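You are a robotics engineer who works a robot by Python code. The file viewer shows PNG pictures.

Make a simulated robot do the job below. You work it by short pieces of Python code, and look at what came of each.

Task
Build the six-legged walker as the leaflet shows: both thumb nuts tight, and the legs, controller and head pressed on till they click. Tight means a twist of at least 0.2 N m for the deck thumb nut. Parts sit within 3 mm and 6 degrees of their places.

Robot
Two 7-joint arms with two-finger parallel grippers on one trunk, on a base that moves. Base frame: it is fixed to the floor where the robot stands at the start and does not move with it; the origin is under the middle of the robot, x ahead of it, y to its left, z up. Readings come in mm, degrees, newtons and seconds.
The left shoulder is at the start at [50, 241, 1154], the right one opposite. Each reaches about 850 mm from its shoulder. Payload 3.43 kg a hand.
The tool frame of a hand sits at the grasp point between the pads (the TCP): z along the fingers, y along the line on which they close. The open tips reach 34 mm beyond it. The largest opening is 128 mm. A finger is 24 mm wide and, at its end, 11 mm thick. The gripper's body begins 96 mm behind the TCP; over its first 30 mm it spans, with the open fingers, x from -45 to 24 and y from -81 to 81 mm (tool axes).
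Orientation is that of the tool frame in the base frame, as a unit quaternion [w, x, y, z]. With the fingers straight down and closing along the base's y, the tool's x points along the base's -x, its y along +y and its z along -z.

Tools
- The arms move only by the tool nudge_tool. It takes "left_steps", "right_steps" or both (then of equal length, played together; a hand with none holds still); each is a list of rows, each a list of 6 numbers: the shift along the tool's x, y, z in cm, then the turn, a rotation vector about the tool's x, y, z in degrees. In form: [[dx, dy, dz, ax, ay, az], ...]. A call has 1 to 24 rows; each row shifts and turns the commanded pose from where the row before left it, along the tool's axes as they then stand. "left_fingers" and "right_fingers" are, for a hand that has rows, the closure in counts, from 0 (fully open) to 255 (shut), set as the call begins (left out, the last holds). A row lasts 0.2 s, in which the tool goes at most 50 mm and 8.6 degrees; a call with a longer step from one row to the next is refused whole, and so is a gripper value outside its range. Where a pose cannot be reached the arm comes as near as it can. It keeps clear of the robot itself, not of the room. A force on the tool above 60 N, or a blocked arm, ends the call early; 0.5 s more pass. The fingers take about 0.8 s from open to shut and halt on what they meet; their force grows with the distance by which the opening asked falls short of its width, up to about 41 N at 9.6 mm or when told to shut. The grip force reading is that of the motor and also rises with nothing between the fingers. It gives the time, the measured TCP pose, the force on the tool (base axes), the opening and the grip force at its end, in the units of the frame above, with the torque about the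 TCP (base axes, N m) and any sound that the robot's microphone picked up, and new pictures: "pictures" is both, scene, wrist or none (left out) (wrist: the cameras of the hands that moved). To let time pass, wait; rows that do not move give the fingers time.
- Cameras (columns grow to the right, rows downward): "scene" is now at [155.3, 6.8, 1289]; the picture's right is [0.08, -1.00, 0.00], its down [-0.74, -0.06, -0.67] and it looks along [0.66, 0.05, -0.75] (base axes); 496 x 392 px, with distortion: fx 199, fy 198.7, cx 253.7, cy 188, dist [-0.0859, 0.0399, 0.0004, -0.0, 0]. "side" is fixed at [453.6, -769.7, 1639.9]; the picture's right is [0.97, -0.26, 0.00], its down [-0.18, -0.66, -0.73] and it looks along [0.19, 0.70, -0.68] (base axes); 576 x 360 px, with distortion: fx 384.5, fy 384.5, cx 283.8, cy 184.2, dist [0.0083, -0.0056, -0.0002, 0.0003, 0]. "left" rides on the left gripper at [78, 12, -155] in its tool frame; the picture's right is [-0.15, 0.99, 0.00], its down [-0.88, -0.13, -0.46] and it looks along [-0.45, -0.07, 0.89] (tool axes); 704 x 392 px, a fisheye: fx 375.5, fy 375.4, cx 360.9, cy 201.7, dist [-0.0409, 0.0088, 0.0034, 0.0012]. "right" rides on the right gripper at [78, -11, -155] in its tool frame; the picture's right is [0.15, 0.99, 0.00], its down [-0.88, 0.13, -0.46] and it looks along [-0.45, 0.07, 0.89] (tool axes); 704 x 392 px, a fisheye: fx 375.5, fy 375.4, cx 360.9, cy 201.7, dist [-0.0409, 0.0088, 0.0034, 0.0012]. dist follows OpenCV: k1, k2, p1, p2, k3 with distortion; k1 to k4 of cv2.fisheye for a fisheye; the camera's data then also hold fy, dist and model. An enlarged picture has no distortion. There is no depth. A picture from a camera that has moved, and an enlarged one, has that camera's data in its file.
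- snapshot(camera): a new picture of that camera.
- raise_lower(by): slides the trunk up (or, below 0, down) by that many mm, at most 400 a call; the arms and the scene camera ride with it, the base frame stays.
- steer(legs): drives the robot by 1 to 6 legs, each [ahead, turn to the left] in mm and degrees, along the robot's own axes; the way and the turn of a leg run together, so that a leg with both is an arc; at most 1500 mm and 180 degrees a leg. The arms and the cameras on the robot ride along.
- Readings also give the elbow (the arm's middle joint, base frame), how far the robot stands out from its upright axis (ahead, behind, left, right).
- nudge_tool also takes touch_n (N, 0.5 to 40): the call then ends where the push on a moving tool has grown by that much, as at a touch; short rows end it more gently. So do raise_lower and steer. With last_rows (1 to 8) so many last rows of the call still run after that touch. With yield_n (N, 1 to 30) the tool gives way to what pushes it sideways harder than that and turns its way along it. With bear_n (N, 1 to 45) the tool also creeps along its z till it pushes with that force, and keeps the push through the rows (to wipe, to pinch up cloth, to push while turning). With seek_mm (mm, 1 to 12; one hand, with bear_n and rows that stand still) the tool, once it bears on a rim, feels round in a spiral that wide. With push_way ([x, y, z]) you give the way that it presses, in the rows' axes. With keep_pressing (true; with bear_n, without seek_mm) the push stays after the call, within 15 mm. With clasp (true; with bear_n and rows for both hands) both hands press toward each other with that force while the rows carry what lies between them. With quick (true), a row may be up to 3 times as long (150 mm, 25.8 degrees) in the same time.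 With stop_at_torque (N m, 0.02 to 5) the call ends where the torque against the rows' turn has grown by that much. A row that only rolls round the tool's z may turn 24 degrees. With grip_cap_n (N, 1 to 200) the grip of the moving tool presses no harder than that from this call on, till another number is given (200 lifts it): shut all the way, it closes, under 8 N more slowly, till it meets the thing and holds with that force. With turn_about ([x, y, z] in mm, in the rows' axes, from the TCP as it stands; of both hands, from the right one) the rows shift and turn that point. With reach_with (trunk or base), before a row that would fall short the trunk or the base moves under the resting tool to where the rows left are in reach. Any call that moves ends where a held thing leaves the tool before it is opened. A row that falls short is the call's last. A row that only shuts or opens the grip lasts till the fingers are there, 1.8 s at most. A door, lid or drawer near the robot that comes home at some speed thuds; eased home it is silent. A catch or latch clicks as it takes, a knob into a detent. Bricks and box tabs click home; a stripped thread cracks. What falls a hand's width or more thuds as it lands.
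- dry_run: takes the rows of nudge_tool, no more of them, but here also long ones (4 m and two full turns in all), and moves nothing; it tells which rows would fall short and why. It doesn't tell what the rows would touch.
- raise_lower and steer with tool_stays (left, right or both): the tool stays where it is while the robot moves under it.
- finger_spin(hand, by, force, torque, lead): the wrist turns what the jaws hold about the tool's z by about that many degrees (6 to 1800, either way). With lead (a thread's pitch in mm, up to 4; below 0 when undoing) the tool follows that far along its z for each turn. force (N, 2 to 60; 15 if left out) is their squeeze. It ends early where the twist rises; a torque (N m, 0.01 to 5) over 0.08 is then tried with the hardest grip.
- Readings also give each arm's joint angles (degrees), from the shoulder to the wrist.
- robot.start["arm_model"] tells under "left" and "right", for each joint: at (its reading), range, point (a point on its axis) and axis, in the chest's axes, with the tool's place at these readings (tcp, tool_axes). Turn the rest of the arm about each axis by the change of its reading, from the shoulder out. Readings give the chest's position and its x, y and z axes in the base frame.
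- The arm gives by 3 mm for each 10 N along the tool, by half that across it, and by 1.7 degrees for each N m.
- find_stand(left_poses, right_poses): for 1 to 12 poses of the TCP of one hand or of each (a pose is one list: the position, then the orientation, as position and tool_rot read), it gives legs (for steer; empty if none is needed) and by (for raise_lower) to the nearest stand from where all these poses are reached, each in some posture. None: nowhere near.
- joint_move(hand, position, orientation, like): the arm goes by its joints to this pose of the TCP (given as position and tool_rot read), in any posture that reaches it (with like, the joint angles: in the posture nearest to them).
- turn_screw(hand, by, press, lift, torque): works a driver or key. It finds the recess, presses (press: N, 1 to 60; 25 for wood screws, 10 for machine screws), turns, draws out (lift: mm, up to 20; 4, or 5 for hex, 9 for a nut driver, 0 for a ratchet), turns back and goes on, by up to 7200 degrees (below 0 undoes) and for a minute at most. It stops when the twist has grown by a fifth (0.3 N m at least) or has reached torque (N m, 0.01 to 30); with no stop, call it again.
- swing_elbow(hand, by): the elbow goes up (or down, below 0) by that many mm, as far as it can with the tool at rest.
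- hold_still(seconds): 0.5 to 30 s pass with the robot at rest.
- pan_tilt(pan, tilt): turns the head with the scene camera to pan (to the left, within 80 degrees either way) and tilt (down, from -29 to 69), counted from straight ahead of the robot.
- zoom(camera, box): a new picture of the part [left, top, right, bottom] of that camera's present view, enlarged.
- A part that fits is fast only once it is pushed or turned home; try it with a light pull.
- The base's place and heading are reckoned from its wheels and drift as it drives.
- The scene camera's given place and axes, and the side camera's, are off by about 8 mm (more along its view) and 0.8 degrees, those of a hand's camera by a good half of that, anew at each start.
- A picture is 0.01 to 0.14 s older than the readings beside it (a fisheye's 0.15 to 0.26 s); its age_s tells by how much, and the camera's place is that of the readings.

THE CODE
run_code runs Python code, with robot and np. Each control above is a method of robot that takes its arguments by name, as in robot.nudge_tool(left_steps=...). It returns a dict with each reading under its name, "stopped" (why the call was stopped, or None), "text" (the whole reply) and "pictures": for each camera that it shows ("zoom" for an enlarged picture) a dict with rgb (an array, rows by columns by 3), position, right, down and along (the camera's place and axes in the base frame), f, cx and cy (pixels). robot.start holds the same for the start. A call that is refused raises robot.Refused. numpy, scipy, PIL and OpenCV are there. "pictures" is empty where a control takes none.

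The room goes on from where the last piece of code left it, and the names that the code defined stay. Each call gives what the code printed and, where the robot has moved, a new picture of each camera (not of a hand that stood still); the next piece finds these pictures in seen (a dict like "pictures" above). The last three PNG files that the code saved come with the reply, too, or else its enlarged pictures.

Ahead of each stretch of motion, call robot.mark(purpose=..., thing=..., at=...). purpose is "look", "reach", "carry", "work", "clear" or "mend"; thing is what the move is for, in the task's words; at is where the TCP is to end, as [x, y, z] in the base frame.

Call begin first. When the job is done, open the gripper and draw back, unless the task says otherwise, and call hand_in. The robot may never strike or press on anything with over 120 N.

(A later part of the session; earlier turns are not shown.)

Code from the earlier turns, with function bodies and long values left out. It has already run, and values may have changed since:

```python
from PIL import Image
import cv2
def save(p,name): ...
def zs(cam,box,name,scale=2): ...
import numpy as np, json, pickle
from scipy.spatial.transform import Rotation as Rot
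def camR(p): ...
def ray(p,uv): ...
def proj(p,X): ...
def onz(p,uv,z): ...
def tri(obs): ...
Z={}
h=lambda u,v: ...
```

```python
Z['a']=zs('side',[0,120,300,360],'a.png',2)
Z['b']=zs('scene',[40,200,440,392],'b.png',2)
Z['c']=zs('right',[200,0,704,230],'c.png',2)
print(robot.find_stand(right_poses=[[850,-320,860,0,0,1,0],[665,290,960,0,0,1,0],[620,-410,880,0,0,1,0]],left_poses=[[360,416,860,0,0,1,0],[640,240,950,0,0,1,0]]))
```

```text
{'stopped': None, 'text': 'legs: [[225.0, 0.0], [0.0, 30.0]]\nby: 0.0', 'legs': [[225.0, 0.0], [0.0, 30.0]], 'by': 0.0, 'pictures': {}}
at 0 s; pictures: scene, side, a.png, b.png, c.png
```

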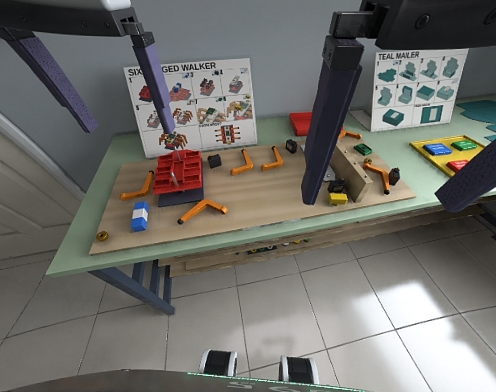

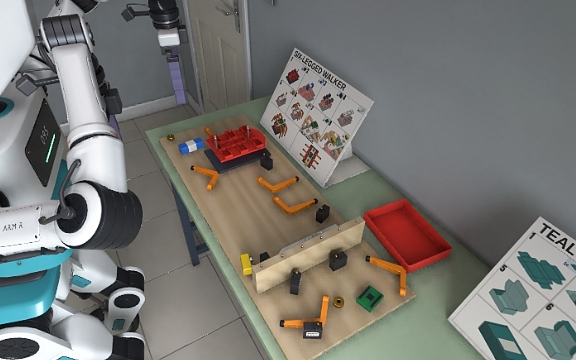

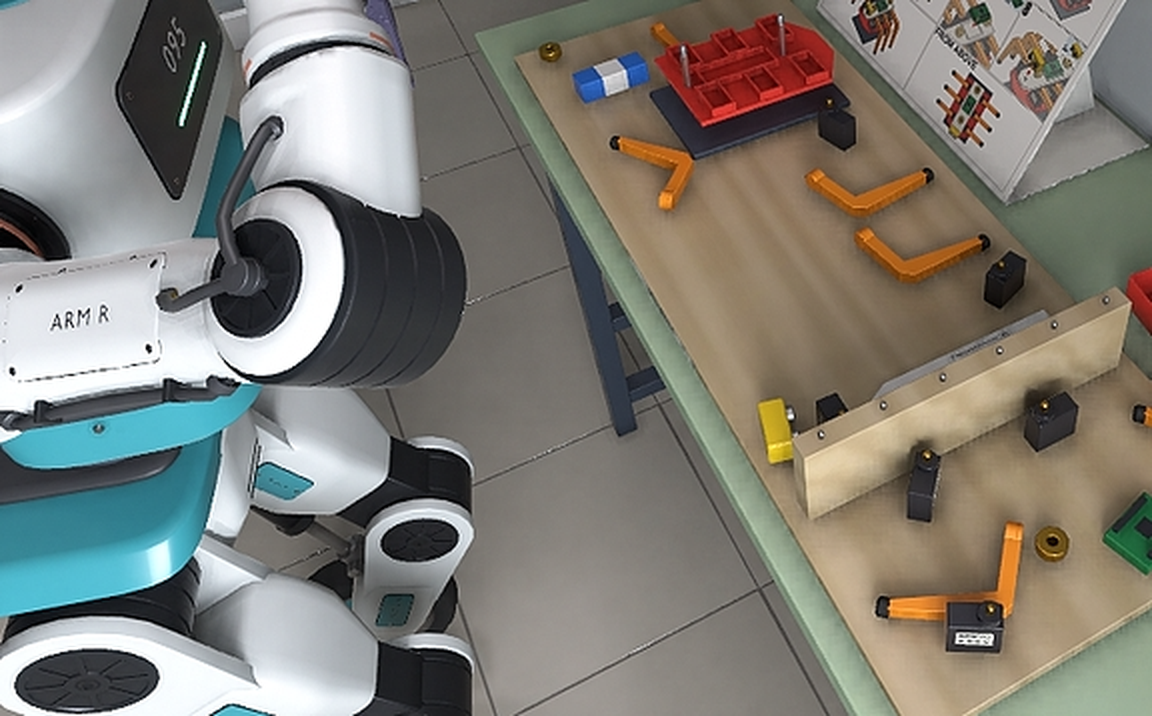

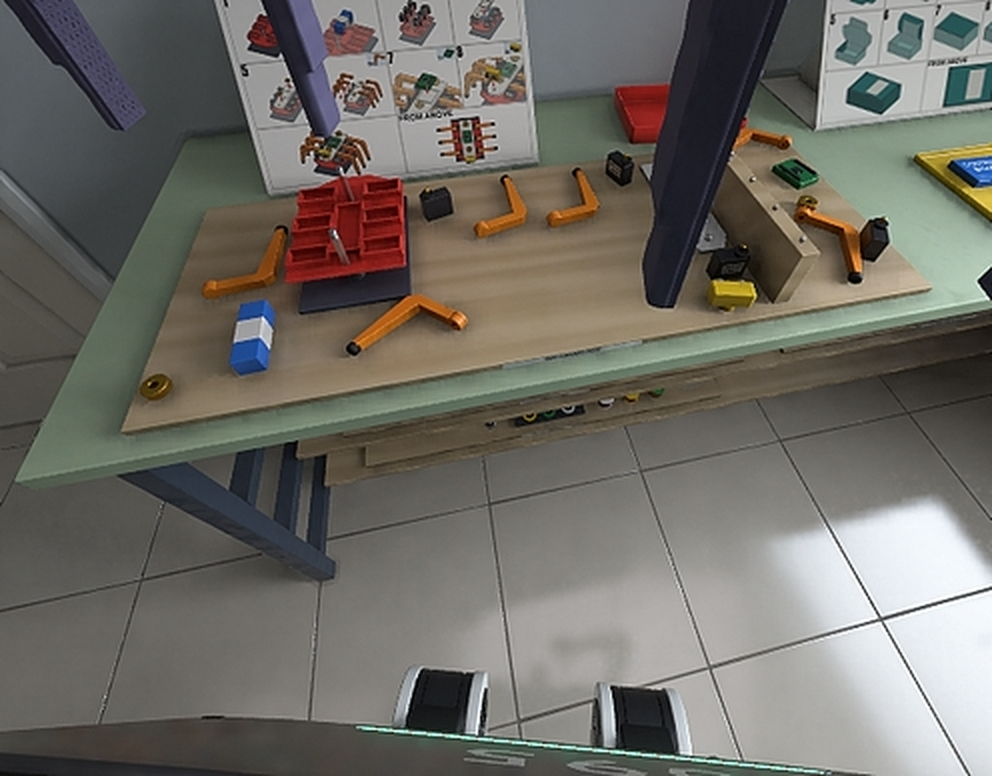

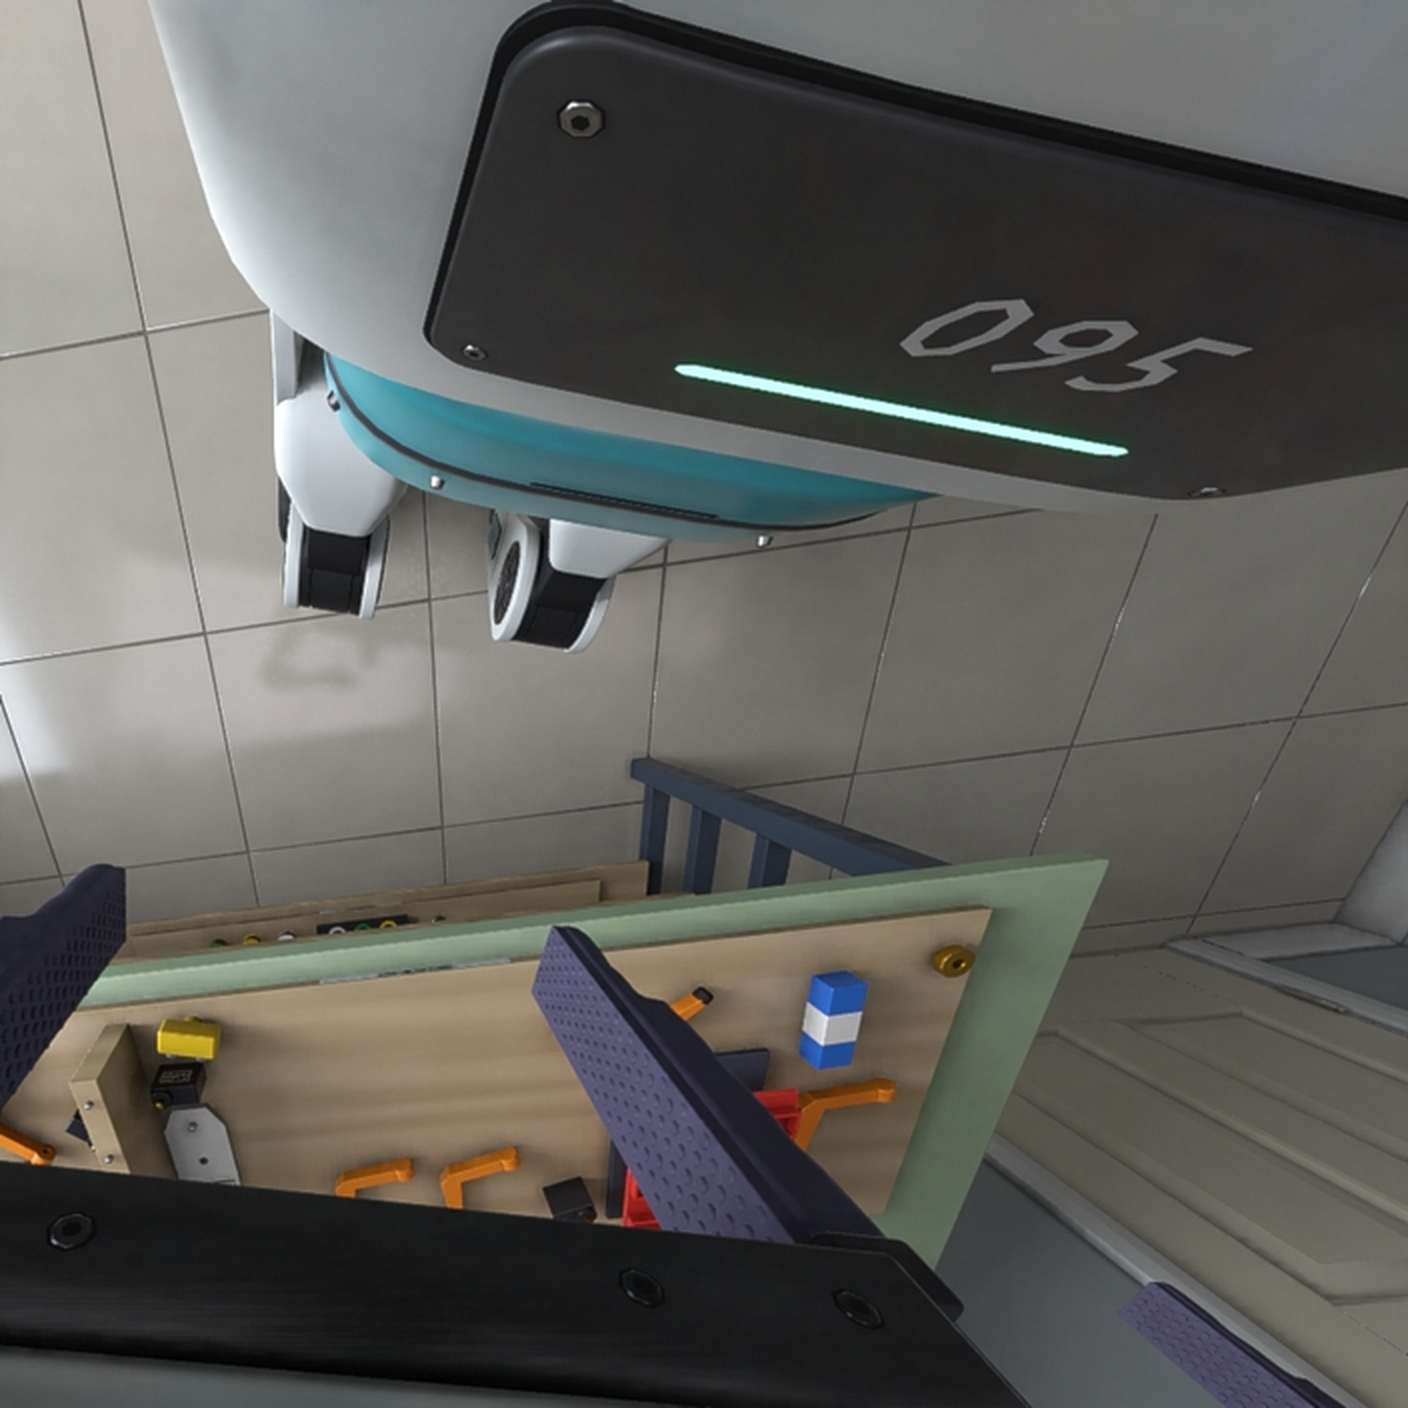

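```python
print('left knee',tri([(Z['a'],h(455,480)),(Z['b'],h(442,680)),(Z['c'],h(545,640))]))
print('table corner',tri([(Z['a'],h(476,33)),(Z['b'],h(18,480)),(Z['c'],h(1109,860))]))
print('leg foot',tri([(Z['a'],h(620,435)),(Z['b'],h(333,577)),(Z['c'],h(634,765))]))
print('shelf corner',tri([(Z['b'],h(328,484)),(Z['c'],h(647,861))]))
print('shelf2 corner',tri([(Z['b'],h(298,455)),(Z['c'],h(694,894))]))
print('waist front', onz(Z['c'],h(650,532),850), onz(Z['c'],h(650,532),800), onz(Z['c'],h(650,532),900))
print('led',tri([(Z['a'],h(183,124)),(Z['c'],h(680,370)),(Z['b'],h(828,773))]))
print('table edge',onz(Z['b'],[h(18,480),h(500,395),h(990,312)],808))
print('leaflet corners',tri([(seen['scene'],(123,67)),(seen['side'],(294,47))]),tri([(seen['scene'],(249,57)),(seen['side'],(375,101))]),tri([(seen['scene'],(258,144)),(seen['side'],(324,187))]))
print('board corners',onz(Z['b'],[h(122,431),h(931,288),h(207,208)],820))
```

```text
left knee (array([154.4 , 130.57, 423.64]), array([7.87, 1.94, 8.99]))
table corner (array([266.93, 523.39, 802.52]), array([7.87, 1.77, 8.04]))
leg foot (array([316.38, 495.08, -39.2 ]), array([10.99,  4.72, 14.74]))
shelf corner (array([454.5 , 473.34, 208.55]), array([2.54, 2.54]))
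shelf2 corner (array([463.45, 490.74, 350.79]), array([2.24, 2.24]))
waist front [119.69  63.25 850.  ] [110.05  82.09 800.  ] [129.34  44.41 900.  ]
led (array([ 146.9 ,  -55.58, 1138.97]), array([3.81, 5.64, 3.23]))
table edge [[ 267.25  516.74  808.  ]
 [ 393.35   58.66  808.  ]
 [ 554.52 -544.17  808.  ]]
leaflet corners (array([ 829.6 ,  485.2 , 1080.54]), array([9.2, 9.2])) (array([ 949.94,   81.84, 1080.96]), array([9.49, 9.49])) (array([804.46,  38.98, 816.76]), array([4.26, 4.26]))
board corners [[ 317.68  436.54  820.  ]
 [ 578.55 -476.56  820.  ]
 [ 654.51  533.28  820.  ]]
at 0 s; pictures: none, as the robot has not moved
```

```python
AM=robot.start['arm_model']
def rotm(ax,ang):
    ax=np.array(ax,float);ax/=np.linalg.norm(ax);K=np.array([[0,-ax[2],ax[1]],[ax[2],0,-ax[0]],[-ax[1],ax[0],0]])
    return np.eye(3)+np.sin(ang)*K+(1-np.cos(ang))*K@K
def Rz(d): return rotm([0,0,1],np.radians(d))
def fk(hand,q,full=False):
    m=AM[hand];R=np.eye(3);t=np.zeros(3);P=[];A=[]
    for i in range(7):
        p=np.array(m['point'][i]);a=np.array(m['axis'][i])
        P.append(R@p+t);A.append(R@a)
        Ri=rotm(a,np.radians(q[i]-m['at'][i]));t=t+R@(p-Ri@p);R=R@Ri
    pos=R@np.array(m['tcp'])+t;Rt=R@np.array(m['tool_axes']).T
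    return (pos,Rt,np.array(P),np.array(A)) if full else (pos,Rt)
def ik(hand,pos,R,q0,n=60):
    m=AM[hand];lo,hi=np.array(m['range']).T;q=np.array(q0,float)
    for it in range(n):
        p,Rt,P,A=fk(hand,q,True)
        e=np.r_[(pos-p)/300,Rot.from_matrix(R@Rt.T).as_rotvec()]
        J=np.r_[np.cross(A,p-P).T/300,A.T]
        Ji=J.T@np.linalg.inv(J@J.T+1e-4*np.eye(6))
        x=(q-(lo+hi)/2)/((hi-lo)/2); g=-0.15*x**7
        dq=Ji@e+(np.eye(7)-Ji@J)@g
        s=np.abs(dq).max()
        if s>0.3:dq*=0.3/s
        q=np.clip(q+np.degrees(dq),lo,hi)
    p,Rt=fk(hand,q)
    return q,np.linalg.norm(pos-p),np.degrees(np.linalg.norm(Rot.from_matrix(R@Rt.T).as_rotvec()))
def down(yaw):  # tool z down; yaw 0: tool x along -x, y along +y
    return Rz(yaw)@np.diag([-1.,1,-1])
PSI=15.5
def T(X): return Rz(-PSI)@np.array(X,float)
L0=Z['left0']
for n,uv,z in [('rl pocket',[(662,618),(876,531),(913,631),(700,716)],882),('rr',[(296,763),(497,682),(538,777),(347,857)],882),('ml',[(750,835),(957,755),(990,850),(790,926)],882),('fl',[(831,1038),(1030,960),(1061,1048),(871,1118)],882),('fr',[(500,1157),(683,1085),(718,1168),(541,1233)],882),('batt',[(527,728),(677,671),(808,990),(670,1039)],878)]:
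    X=onz(L0,[h(*u) for u in uv],z); print(n,[T(x)[:2] for x in X])
S=Z['b']
for n,uv,z in [('nut1',(156,384),830),('batt',(253,330),845),('leg1hub',(210,288),828),('leg1knee',(272,280),828),('leg1foot',(282,231),828),('leg2hub',(459,320),828),('leg2knee',(414,300),828),('leg2foot',(353,348),828),('leg3hub',(481,229),828),('leg3knee',(519,216),828),('leg3foot',(506,179),828),('leg4hub',(555,217),828),('leg4knee',(592,206),828),('leg4foot',(577,173),828),('servo1',(436,192),858),('servo2',(620,156),858),('servo3',(733,252),858),('head',(733,287),855),('leg5hub',(801,215),828),('leg5knee',(850,229),828),('leg5foot',(855,276),828),('servo6',(877,226),858),('ctrl',(795,170),830),('leg6hub',(787,141),828),('leg6knee',(752,131),828),('nut2',(807,201),830),('deckpeg',(707,237),828)]:
    X=onz(S,h(*uv),z);print(n,X,T(X))
```

```text
rl pocket [array([561.72, 124.41]), array([561.86, 171.66]), array([585.81, 171.83]), array([585.81, 123.82])]
rr [array([560.65,  39.38]), array([560.96,  86.92]), array([585.01,  86.33]), array([585.85,  39.82])]
ml [array([616.95, 123.86]), array([616.93, 171.68]), array([641.97, 171.41]), array([642.17, 124.26])]
fl [array([674.05, 123.01]), array([672.63, 171.45]), array([698.31, 171.28]), array([698.98, 124.41])]
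fr [array([673.66,  39.21]), array([672.25,  86.81]), array([697.8 ,  86.05]), array([698.38,  39.54])]
batt [array([574.96,  88.09]), array([575.75, 122.8 ]), array([662.1 , 122.19]), array([661.6 ,  88.03])]
nut1 [366.09 424.72 830.  ] [466.28 311.44 830.  ]
batt [431.86 342.38 845.  ] [507.65 214.52 845.  ]
leg1hub [499.6  439.14 828.  ] [598.79 289.65 828.  ]
leg1knee [518.58 366.95 828.  ] [597.79 215.02 828.  ]
leg1foot [607.26 392.85 828.  ] [690.16 216.28 828.  ]
leg2hub [475.63 116.95 828.  ] [489.59 -14.42 828.  ]
leg2knee [501.07 177.75 828.  ] [530.34  37.38 828.  ]
leg2foot [427.68 230.27 828.  ] [473.66 107.6  828.  ]
leg3hub [633.4  113.96 828.  ] [640.81 -59.46 828.  ]
leg3knee [664.84  62.94 828.  ] [ 657.48 -117.02  828.  ]
leg3foot [749.47  91.51 828.  ] [ 746.67 -112.11  828.  ]
leg4hub [666.81  10.69 828.  ] [ 645.41 -167.89  828.  ]
leg4knee [695.34 -43.01 828.  ] [ 658.56 -227.26  828.  ]
leg4foot [773.76 -19.81 828.  ] [ 740.32 -225.87  828.  ]
servo1 [673.13 182.46 858.  ] [697.41  -4.06 858.  ]
servo2 [782.03 -84.17 858.  ] [ 731.09 -290.09  858.  ]
servo3 [ 585.7  -216.57  858.  ] [ 506.52 -365.21  858.  ]
head [ 529.99 -206.2   855.  ] [ 455.61 -340.34  855.  ]
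leg5hub [ 699.36 -346.25  828.  ] [ 581.39 -520.55  828.  ]
leg5knee [ 674.53 -406.42  828.  ] [ 541.39 -571.9   828.  ]
leg5foot [ 584.43 -380.24  828.  ] [ 461.56 -522.59  828.  ]
servo6 [ 649.53 -417.49  858.  ] [ 514.34 -575.89  858.  ]
ctrl [ 806.45 -367.62  830.  ] [ 678.88 -569.76  830.  ]
leg6hub [ 892.62 -379.7   828.  ] [ 758.68 -604.44  828.  ]
leg6knee [ 919.72 -326.82  828.  ] [ 798.93 -560.72  828.  ]
nut2 [ 729.69 -363.08  830.  ] [ 606.12 -544.87  830.  ]
deckpeg [ 642.21 -202.01  828.  ] [ 564.87 -366.29  828.  ]
at 0 s; pictures: none, as the robot has not moved
```

```python
Z['left0_wide']=robot.zoom(camera='left',box=[0,0,704,392])['pictures']['zoom']
robot.mark(purpose='reach',thing='battery',at=[479,430,1143])
r=robot.steer(legs=[[188,24]])
print(r['text'])
ST=r
```

```text
clock: 1.9
left_position: [483.9, 428.3, 1142.9]
left_tool_rot: [0.0, -0.206, 0.979, 0.0]
left_ft_force: [-0.1, -0.5, 0.4]
left_wrist_torque: [0.0, 0.0, -0.01]
left_finger_gap: 128.1
left_gripper_force: 0.1
left_joint angles: [135.9, 44.1, -111.2, 95.1, 122.7, -99.6, 47.7]
left_elbow: [210.0, 533.1, 1319.6]
right_position: [488.6, 60.8, 1163.7]
right_tool_rot: [0.001, -0.206, 0.979, 0.0]
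right_ft_force: [0.8, 0.0, 0.6]
right_wrist_torque: [-0.02, 0.0, -0.01]
right_finger_gap: 128.1
right_gripper_force: 0.1
right_joint angles: [110.2, 27.2, -60.7, 113.3, -55.0, 115.2, -81.0]
right_elbow: [619.1, -174.5, 1260.7]
trunk travel left (down, up): [-325.0, 76.0]
robot x, y, heading: [182.4, 38.6, 23.8]
stands out: [478.0, 280.0, 515.0, 435.0]
chest position: [184.7, 38.7, 1152.8]
chest axes: [[0.916, 0.4013, -0.0003], [-0.4013, 0.916, -0.0003], [0.0002, 0.0004, 1.0]]
head pan, tilt: [4.5, 48.3]
at 2 s; pictures: scene, right, left, side, 026_zoom.png
```

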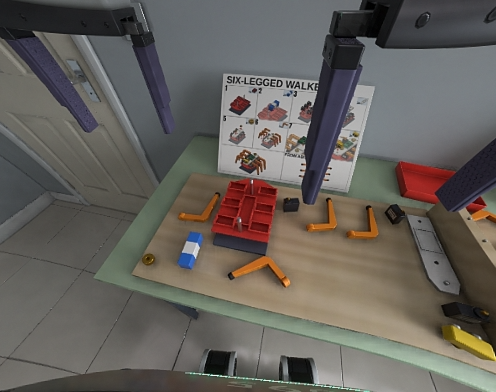

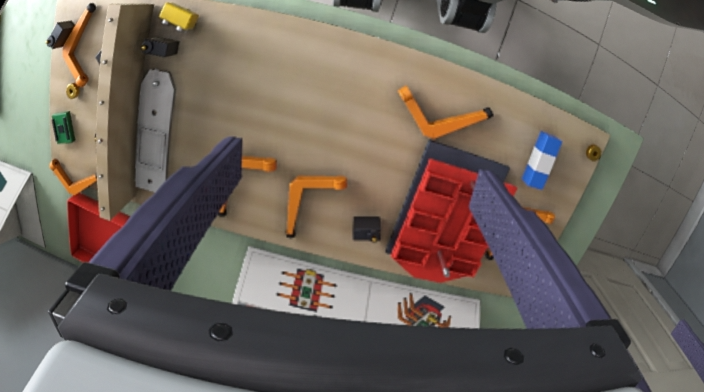

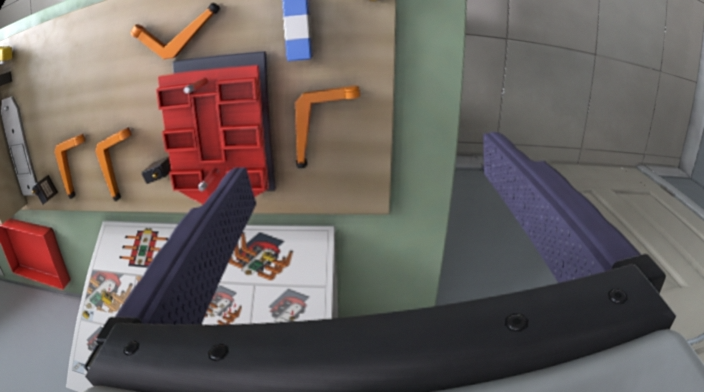

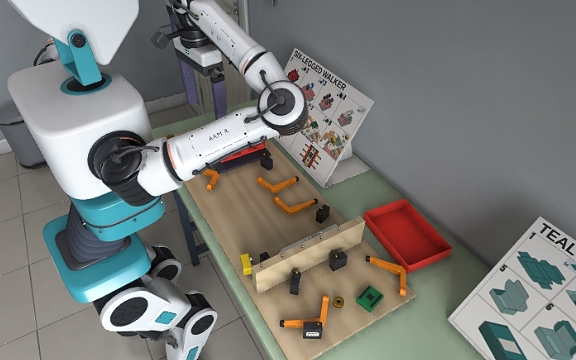

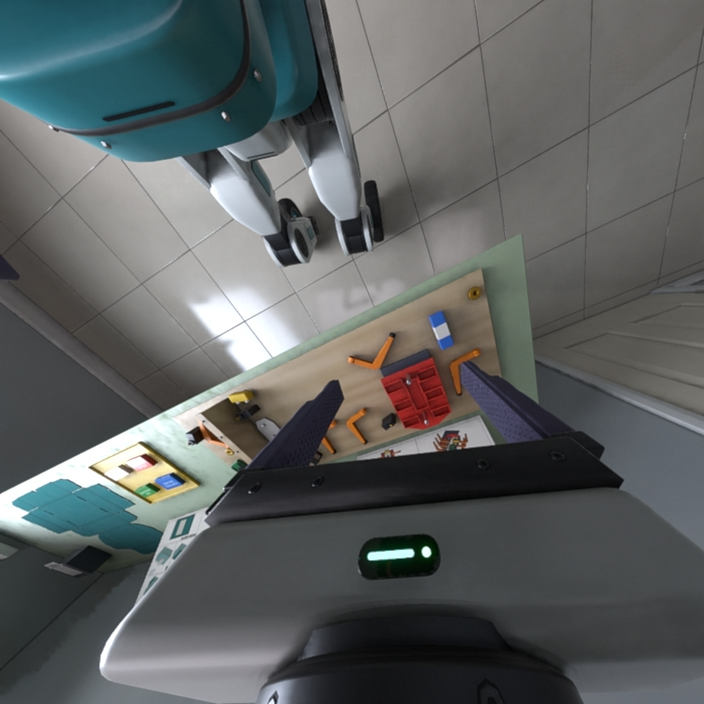

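```python
import os
DB={}
def qR(q): return Rot.from_quat([q[1],q[2],q[3],q[0]]).as_matrix()
CUR={}
def snap(cams=('left','right','scene')):
    for c in cams:
        r=robot.snapshot(camera=c); CUR[c]=r['pictures'][c]
    return r
r=snap(('left','right','scene','side'))
print(r.keys())
for hnd in ('left','right'):
    for s,pp in ((robot.start,robot.start['pictures'][hnd]),(ST,CUR[hnd])):
        Rt=qR(s[hnd+'_tool_rot']);print(hnd,Rt.T@(pp['position']-np.array(s[hnd+'_position'])),np.round(Rt.T@camR(pp),4).T.tolist())
def zbox(cam,box,key=None):
    p=dict(robot.zoom(camera=cam,box=[float(b) for b in box])['pictures']['zoom']);p['cam']=cam
    if key: DB[key]=p
    return p
p=zbox('left',[205,150,285,230],'lf0a');Image.fromarray(p['rgb']).save('a.png');print(p['f'])
p=zbox('left',[460,110,540,190],'lf0b');Image.fromarray(p['rgb']).save('b.png');print(p['f'])
p=zbox('left',[140,45,290,215],'l1');Image.fromarray(p['rgb']).resize((1408,1408),Image.LANCZOS).save('c.png');print(p['f'])
for k in ('lf0a','lf0b'):
    p=DB[k];Rt=qR(ST['left_tool_rot']);P=np.array(ST['left_position'])
    print(proj(p,[P+Rt@[x,y,34] for x in(-12,12) for y in (-64,64)]))
```

```text
dict_keys(['stopped', 'text', 'taken', 'pictures'])
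left [  76.27   12.35 -153.95] [[-0.1469, 0.9892, 0.0015], [-0.8815, -0.1303, -0.4539], [-0.4489, -0.068, 0.891]]
left [  76.82   12.63 -154.3 ] [[-0.1463, 0.9892, -0.0013], [-0.8803, -0.1307, -0.456], [-0.4513, -0.0656, 0.8899]]
right [  76.89  -11.09 -156.18] [[0.147, 0.9891, -0.0006], [-0.8811, 0.1307, -0.4544], [-0.4494, 0.0673, 0.8908]]
right [  77.62  -11.53 -156.25] [[0.1461, 0.9894, -0.0028], [-0.8818, 0.1289, -0.4536], [-0.4484, 0.0687, 0.8913]]
2626.2
2626.2
1247.6
[[ 430.95  469.41]
 [2026.75  255.49]
 [ 343.5   196.1 ]
 [2024.85  -41.67]]
[[-1486.35   783.21]
 [  109.45   569.29]
 [-1573.8    509.9 ]
 [  107.55   272.13]]
at 2 s; pictures: a.png, b.png, c.png
```

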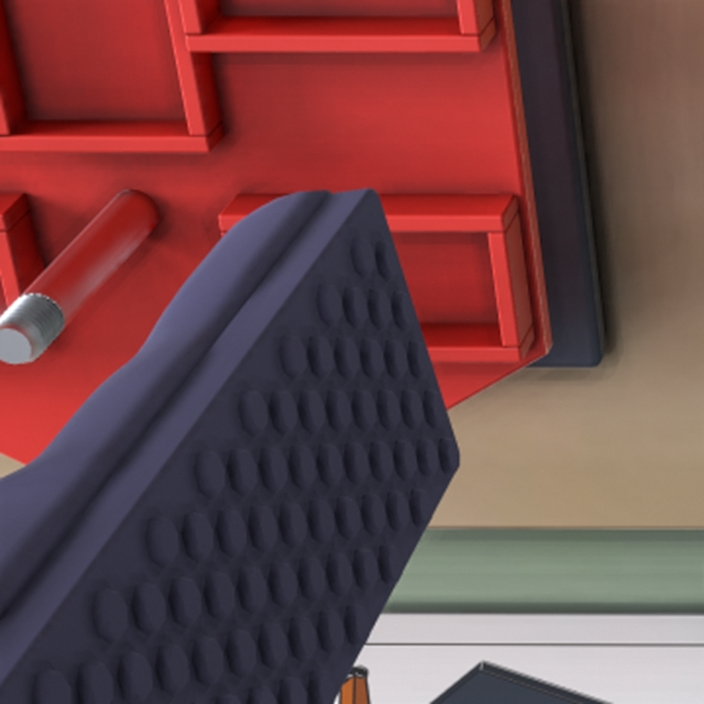

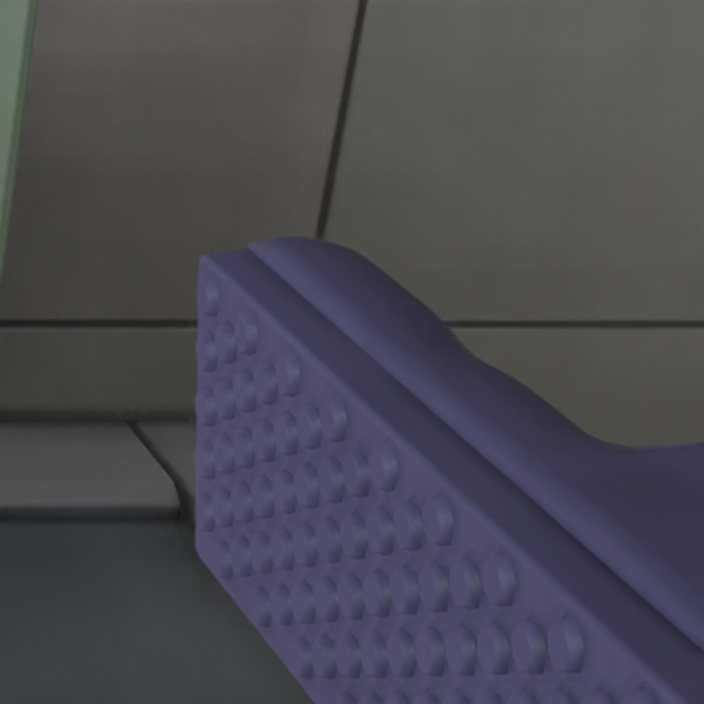

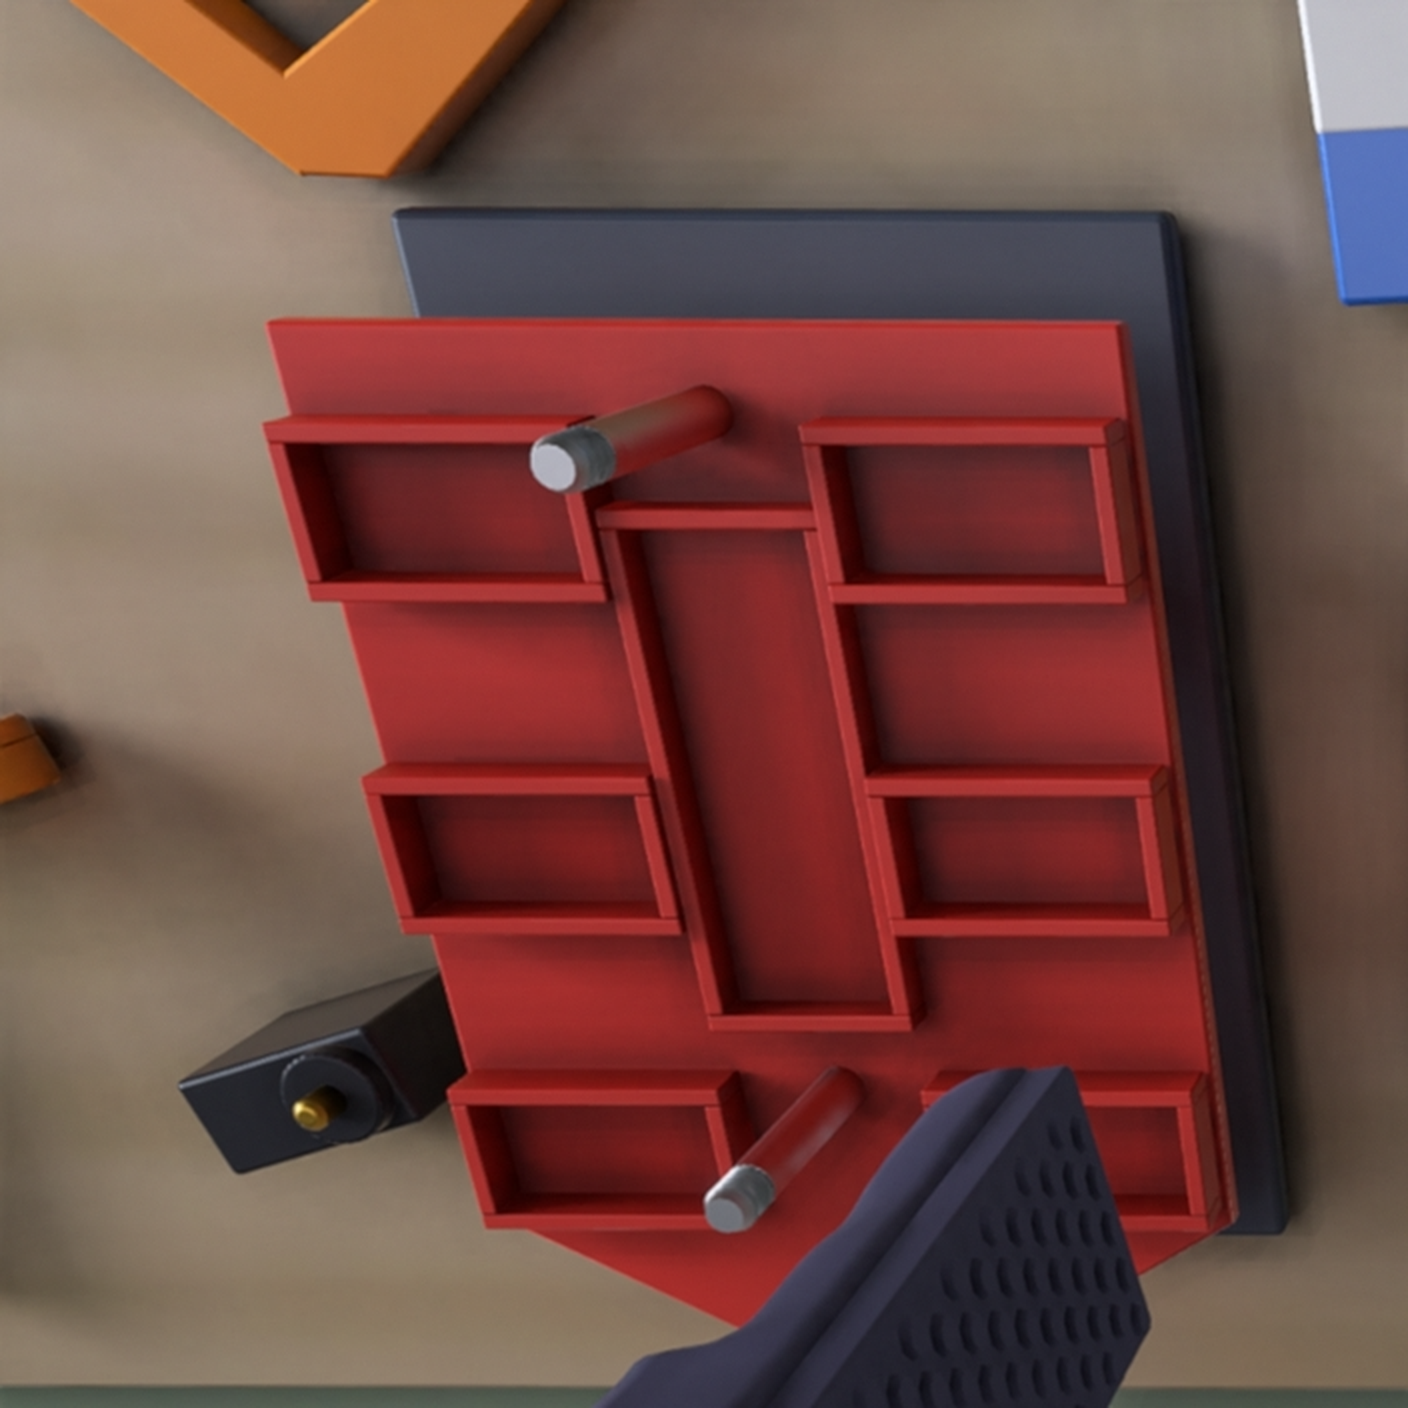

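```python
def up(p,name,s=2):
    im=Image.fromarray(p['rgb']);im.resize((int(im.width*s),int(im.height*s)),Image.LANCZOS).save(name)
p=zbox('right',[345,135,505,285],'r1');up(p,'a.png',2)
p=zbox('scene',[200,170,300,258],'s1');up(p,'b.png',2)
pa=zbox('right',[195,115,275,195],'rf0a');pb=zbox('right',[445,150,525,230],'rf0b')
Image.fromarray(np.hstack([pa['rgb'],pb['rgb']])).save('c.png')
for k in ('rf0a','rf0b'):
    p=DB[k];Rt=qR(ST['right_tool_rot']);P=np.array(ST['right_position'])
    print(proj(p,[P+Rt@[x,y,34] for x in(-12,12) for y in (-64,64)]))
```

```text
[[ 463.8   532.1 ]
 [2045.34  741.1 ]
 [ 464.94  237.78]
 [2129.79  470.46]]
[[-1406.4    262.8 ]
 [  175.14   471.8 ]
 [-1405.26   -31.52]
 [  259.59   201.16]]
at 2 s; pictures: a.png, b.png, c.png
```

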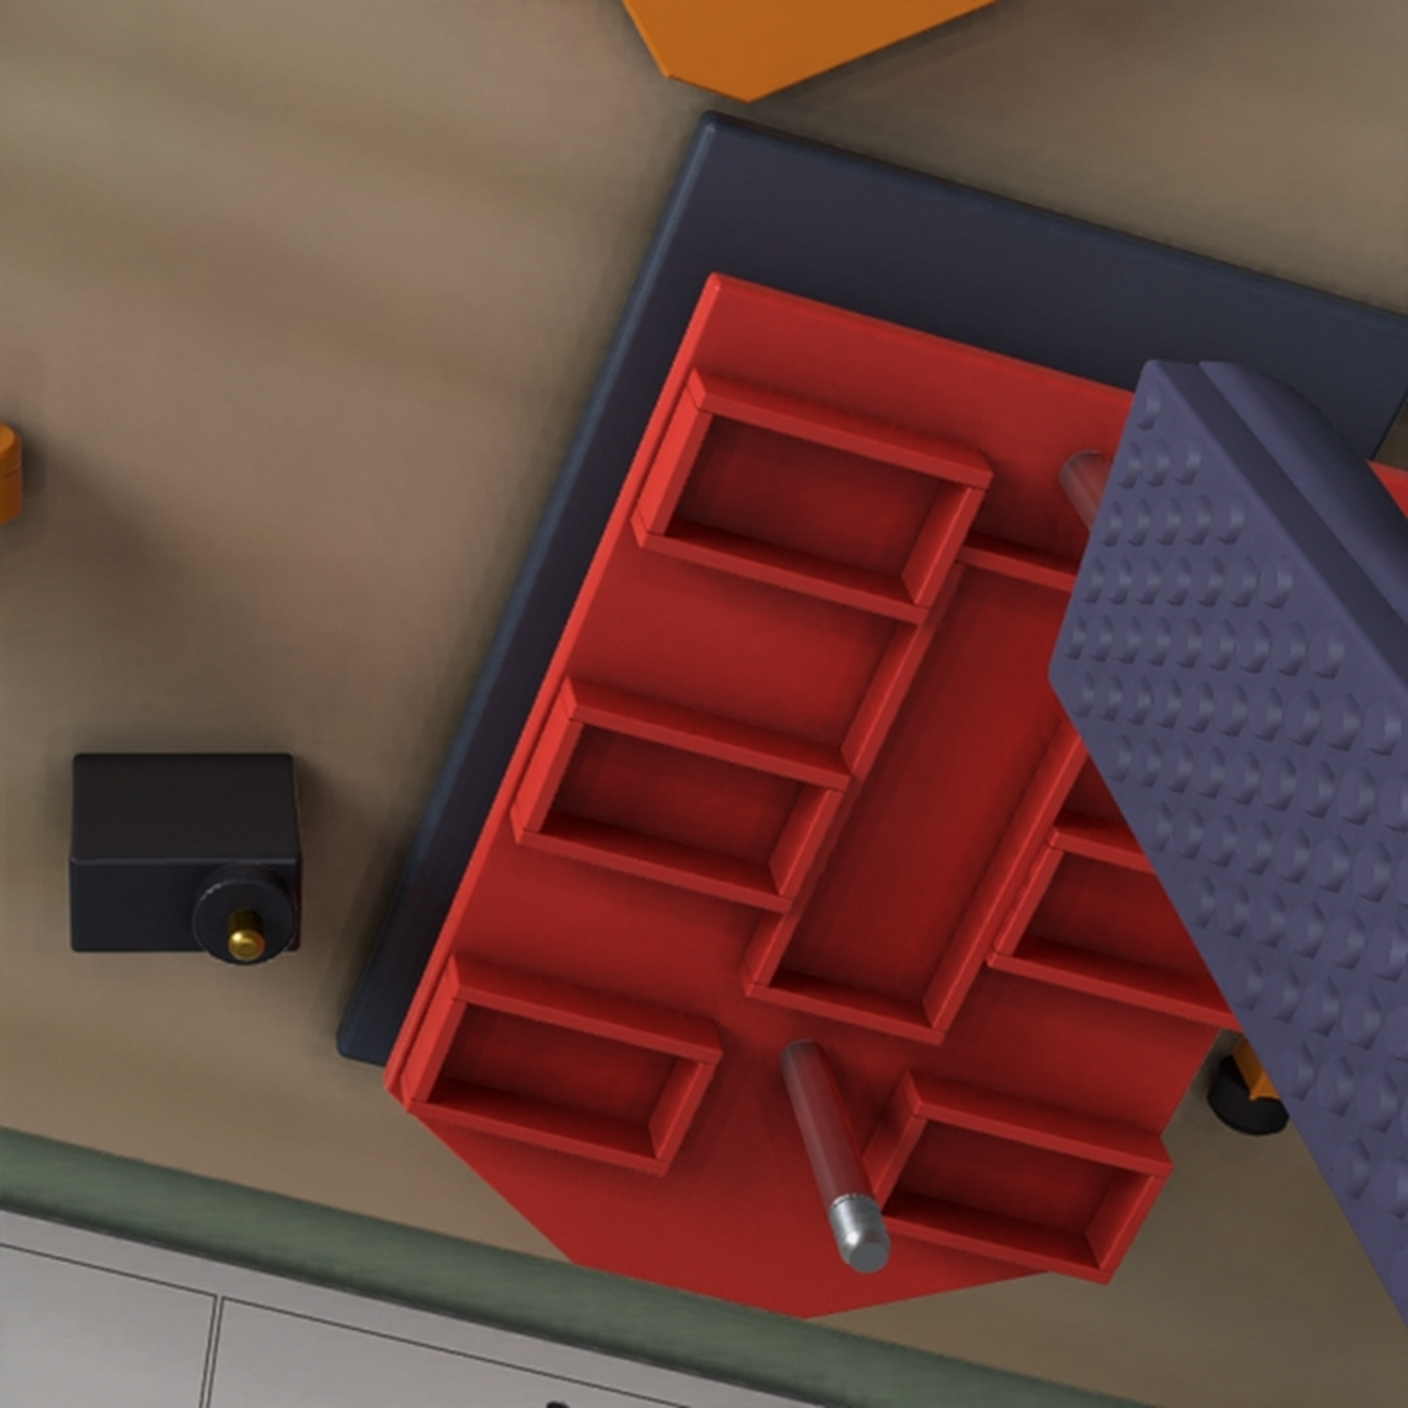

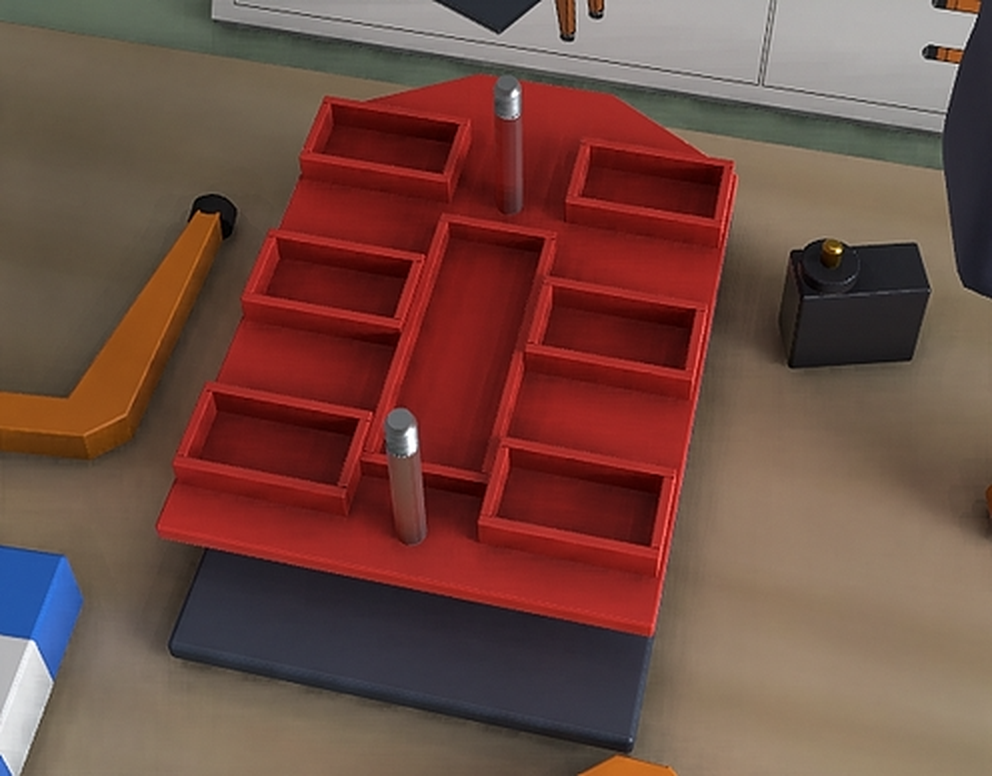

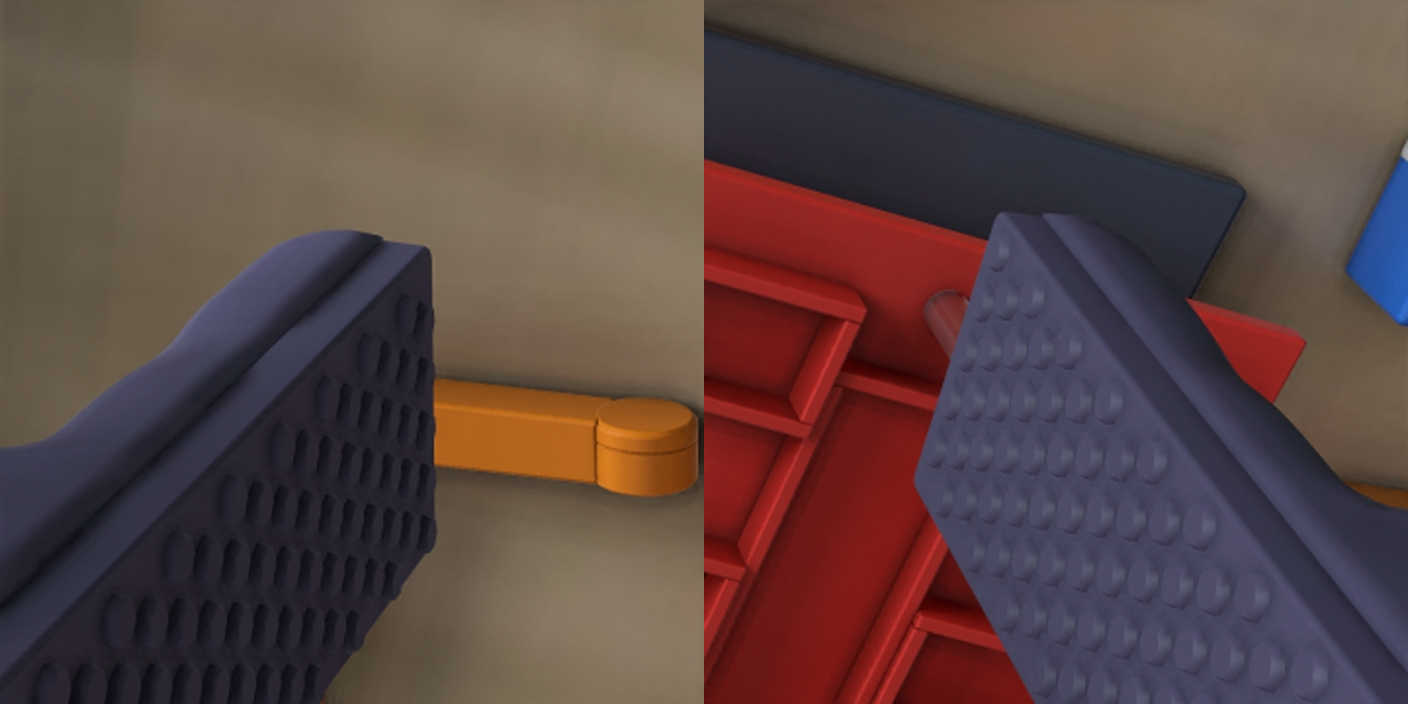

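```python
PAR={};PRI={};BLK={}
def addp(n,v,s):
    v=np.atleast_1d(np.array(v,float));PAR[n]=v.copy();PRI[n]=(v.copy(),np.ones(len(v))*np.array(s,float))
def rv(r):
    a=np.linalg.norm(r)
    return np.eye(3) if a<1e-12 else rotm(r,np.radians(a))
for c in('left','right'): addp('cam_'+c,np.zeros(6),[4,4,5,.5,.5,.5])
for c in('scene','side'): addp('cam_'+c,np.zeros(6),[8,8,12,.9,.9,.9])
VIEWS={}
def vid(p):
    key=(p['cam'],)+tuple(np.round(p['position'],1))+tuple(np.round(p['along'],4))+tuple(np.round(p['right'],4))
    if key not in VIEWS:
        VIEWS[key]='v%d_%s'%(len(VIEWS),p['cam']);addp(VIEWS[key],np.zeros(6),[.3,.3,.3,.06,.06,.06])
    return VIEWS[key]
def orth(R):
    U,_,Vt=np.linalg.svd(R);return U@Vt
def cpose(p,V=None):
    V=V or PAR
    if '_R' not in p: p['_R']=orth(camR(p));p['_v']=vid(p)
    d=V['cam_'+p['cam']]+V[p['_v']]
    return p['position']+p['_R']@d[:3],p['_R']@rv(d[3:])
def cp(p):
    o,R=cpose(p);q=dict(p);q['position']=o;q['right'],q['down'],q['along']=R.T;return q
def pj(p,X,V=None):
    o,R=cpose(p,V);c=(np.atleast_2d(X)-o)@R
    return c[:,:2]/c[:,2:]*p['f']+[p['cx'],p['cy']]
def deps(p): cpose(p);return ['cam_'+p['cam'],p['_v']]
def solve(free=None,it=8,blocks=None,verbose=False,hub=2.0):
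    bl=[BLK[k] for k in (blocks or BLK)]
    names=sorted({n for f,d in bl for n in d if free is None or n in free})
    bl=[b for b in bl if any(n in names for n in b[1])]
    off={};N=0
    for n in names: off[n]=N;N+=len(PAR[n])
    for k in range(it):
        H=np.zeros((N,N));g=np.zeros(N)
        for n in names:
            m,s=PRI[n];i=np.arange(off[n],off[n]+len(m));H[i,i]+=1/s**2;g[i]+=(PAR[n]-m)/s**2
        for f,d in bl:
            r0=f(PAR);w=1/np.sqrt(1+(r0/hub)**2) ;idx=[];J=[]
            for n in d:
                if n not in off: continue
                for j in range(len(PAR[n])):
                    PAR[n][j]+=1e-3;J.append((f(PAR)-r0)/1e-3);PAR[n][j]-=1e-3;idx.append(off[n]+j)
            J=np.array(J).T;H[np.ix_(idx,idx)]+=J.T@(J*w[:,None]);g[idx]+=J.T@(r0*w)
        dx=-np.linalg.solve(H,g)
        for n in names: PAR[n]+=dx[off[n]:off[n]+len(PAR[n])]
        if np.abs(dx).max()<2e-3:break
    C=np.sqrt(np.diag(np.linalg.inv(H)))
    global SD
    SD={n:C[off[n]:off[n]+len(PAR[n])] for n in names}
def rep(pref=None):
    for k,(f,d) in BLK.items():
        if pref and not any(k.startswith(x) for x in pref): continue
        r=f(PAR);print(k,len(r),'rms %.2f max %.1f'%(np.sqrt((r**2).mean()),np.abs(r).max()),end=' | ')
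    print()
def show(*ns):
    for n in ns: print(n,PAR[n],'+-',SD.get(n))
# nominal mounts
MN={}
for hnd in('left','right'):
    Rs=[qR(s[hnd+'_tool_rot']).T@camR(pp) for s,pp in ((robot.start,robot.start['pictures'][hnd]),(ST,CUR[hnd]))]
    MN[hnd]=orth(sum(Rs))
addp('mt_left',[77.5,12.3,-154.6],.6);addp('mt_right',[77.7,-11.2,-155.5],.6)
addp('fing',[2,12.0],[2,.7])
def pjtool(p,X,V=None):
    V=V or PAR;c=p['cam'];d=V['cam_'+c];o=V['mt_'+c]+MN[c]@d[:3];R=MN[c]@rv(d[3:]);cc=(np.atleast_2d(X)-o)@R
    return cc[:,:2]/cc[:,2:]*p['f']+[p['cx'],p['cy']]
def fingobs(key,gap,obs,s=3.):
    p=DB[key];sg=np.array([o[0] for o in obs],float);uv=np.array([o[1] for o in obs],float)
    def f(V):
        X=np.c_[sg[:,0]*V['fing'][1],sg[:,1]*(gap/2+V['fing'][0]),np.full(len(sg),34.)]
        return ((pjtool(p,X,V)-uv)/s).ravel()
    BLK['fing_'+key]=(f,['cam_'+p['cam'],'mt_'+p['cam'],'fing'])
fingobs('lf0a',128.1,[((1,-1),(377,188)),((-1,-1),(461,463))])
fingobs('lf0b',128.1,[((1,1),(200,256)),((-1,1),(196,549))])
fingobs('rf0a',128.1,[((1,-1),(431,247)),((-1,-1),(434,546))])
fingobs('rf0b',128.1,[((1,1),(1000-704,211)),((-1,1),(915-704,484))])
# chassis: pose x,y,z(rim top),yaw ; dims
c0=Rz(PSI)@[629,105,882]
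addp('ch',[c0[0],c0[1],882,15.5],[20,20,20,5])
addp('chd',[56,42.3,12.5,23.8,2.5, -11,43.3,17.2,-2, -9,-66,50,46,-84,66],5)
# pitch, pocket b, half a, half b, wall, batt a, batt half a, batt half b, batt z, floor z, rear stud a, front stud a, stud top z, rear edge a, half width
def chW(X,V=None):
    V=V or PAR;c=V['ch'];return np.atleast_2d(X)@Rz(c[3]).T+c[:3]
def chpt(n,d):
    if n[0]=='p': return [n[1]*d[0]+n[3]*d[2],n[2]*d[1]+n[4]*d[3],0]
    if n[0]=='b': return [d[5]+n[1]*d[6],n[2]*d[7],d[8]]
    if n[0]=='s': return [d[10] if n[1]<0 else d[11],0,d[12]]
    if n[0]=='r': return [d[13],n[1]*d[14],d[9]]
def chobs(key,obs,s=1.):
    p=DB[key];uv=np.array([h(*o[1]) for o in obs])
    def f(V): return ((pj(p,chW([chpt(o[0],V['chd']) for o in obs],V),V)-uv)/s).ravel()
    BLK['chpt_'+key]=(f,deps(p)+['ch','chd'])
chobs('l1',[(('p',-1,-1,-1,-1),(263,425)),(('p',-1,-1,1,-1),(311,600)),(('p',-1,-1,1,1),(607,601)),(('p',-1,1,-1,-1),(799,427)),(('p',-1,1,-1,1),(1106,428)),(('p',-1,1,1,1),(1125,602)),(('p',-1,1,1,-1),(832,601)),
 (('p',0,-1,-1,-1),(363,777)),(('p',0,-1,1,-1),(404,932)),(('p',0,-1,1,1),(681,933)),(('p',0,1,1,1),(1169,935)),(('p',0,1,-1,1),(1151,781)),(('p',1,-1,-1,-1),(449,1090)),(('p',1,-1,1,-1),(486,1228)),(('p',1,1,1,1),(1206,1231)),
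 (('b',1,-1),(712,1029)),(('b',1,1),(912,1030)),(('b',-1,-1),(598,511)),(('s',-1),(553,467)),(('s',1),(727,1213)),(('r',-1),(267,323)),(('r',1),(1118,325))])
chobs('r1',[(('p',-1,-1,-1,-1),(700,391)),(('p',-1,-1,-1,1),(992,475)),(('p',-1,-1,1,1),(921,622)),(('p',-1,-1,1,-1),(640,544)),(('p',0,-1,-1,-1),(572,703)),(('p',0,-1,1,-1),(517,841)),(('p',0,-1,1,1),(785,912)),(('p',1,-1,-1,-1),(457,985)),(('p',1,-1,-1,1),(721,1049)),(('p',1,-1,1,1),(664,1172)),(('p',1,-1,1,-1),(407,1110)),(('p',1,1,-1,1),(1172,1165)),(('p',1,1,1,1),(1108,1284)),(('p',0,1,1,-1),(990,966)),(('b',1,1),(943,1041)),(('b',1,-1),(749,994)),(('s',1),(868,1253)),(('r',-1),(718,277))])
chobs('s1',[(('p',1,1,1,1),(326,97)),(('p',1,1,1,-1),(470,121)),(('p',1,1,-1,1),(300,151)),(('p',1,-1,1,-1),(733,161)),(('p',1,-1,1,1),(584,140)),(('p',1,-1,-1,-1),(720,223)),(('p',-1,1,-1,1),(174,460)),(('p',-1,1,1,1),(208,384)),(('p',-1,-1,-1,-1),(658,552)),(('p',-1,-1,-1,1),(479,515)),(('p',-1,-1,1,-1),(676,471)),(('b',1,1),(444,214)),(('b',1,-1),(556,235)),(('s',-1),(400,417)),(('s',1),(507,81)),(('r',-1),(654,625)),(('r',1),(157,526))])
solve();rep();show('cam_left','cam_right','cam_scene','mt_left','mt_right','fing','ch','chd')
```

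```text
fing_lf0a 4 rms 0.39 max 0.5 | fing_lf0b 4 rms 0.70 max 1.2 | fing_rf0a 4 rms 0.42 max 0.6 | fing_rf0b 4 rms 0.14 max 0.2 | chpt_l1 44 rms 0.53 max 1.4 | chpt_r1 36 rms 0.67 max 1.6 | chpt_s1 34 rms 1.01 max 3.1 | 
cam_left [-3.23  0.93 -0.16 -0.16 -0.13  0.06] +- [1.02 0.97 2.86 0.21 0.21 0.09]
cam_right [ 0.9  -0.88  0.44 -0.1  -0.41  0.33] +- [1.09 0.97 2.88 0.18 0.22 0.09]
cam_scene [-4.14  3.91  1.8   0.49  0.15  0.72] +- [2.23 2.56 3.   0.27 0.26 0.18]
mt_left [  77.33   12.13 -154.54] +- [0.56 0.59 0.57]
mt_right [  77.9   -11.07 -155.56] +- [0.56 0.58 0.57]
fing [ 2.27 12.03] +- [0.93 0.19]
ch [577.01 263.75 896.15  15.09] +- [1.68 0.83 3.24 0.1 ]
chd [ 54.96  41.1   13.08  23.24   2.5  -12.18  43.02  17.16  -2.   -10.45 -68.74  45.18  42.34 -81.97  65.71] +- [0.3  0.16 0.09 0.11 5.   0.22 0.28 0.17 0.36 0.46 0.56 0.34 0.56 0.43 0.29]
at 2 s; pictures: none, as the robot has not moved
```

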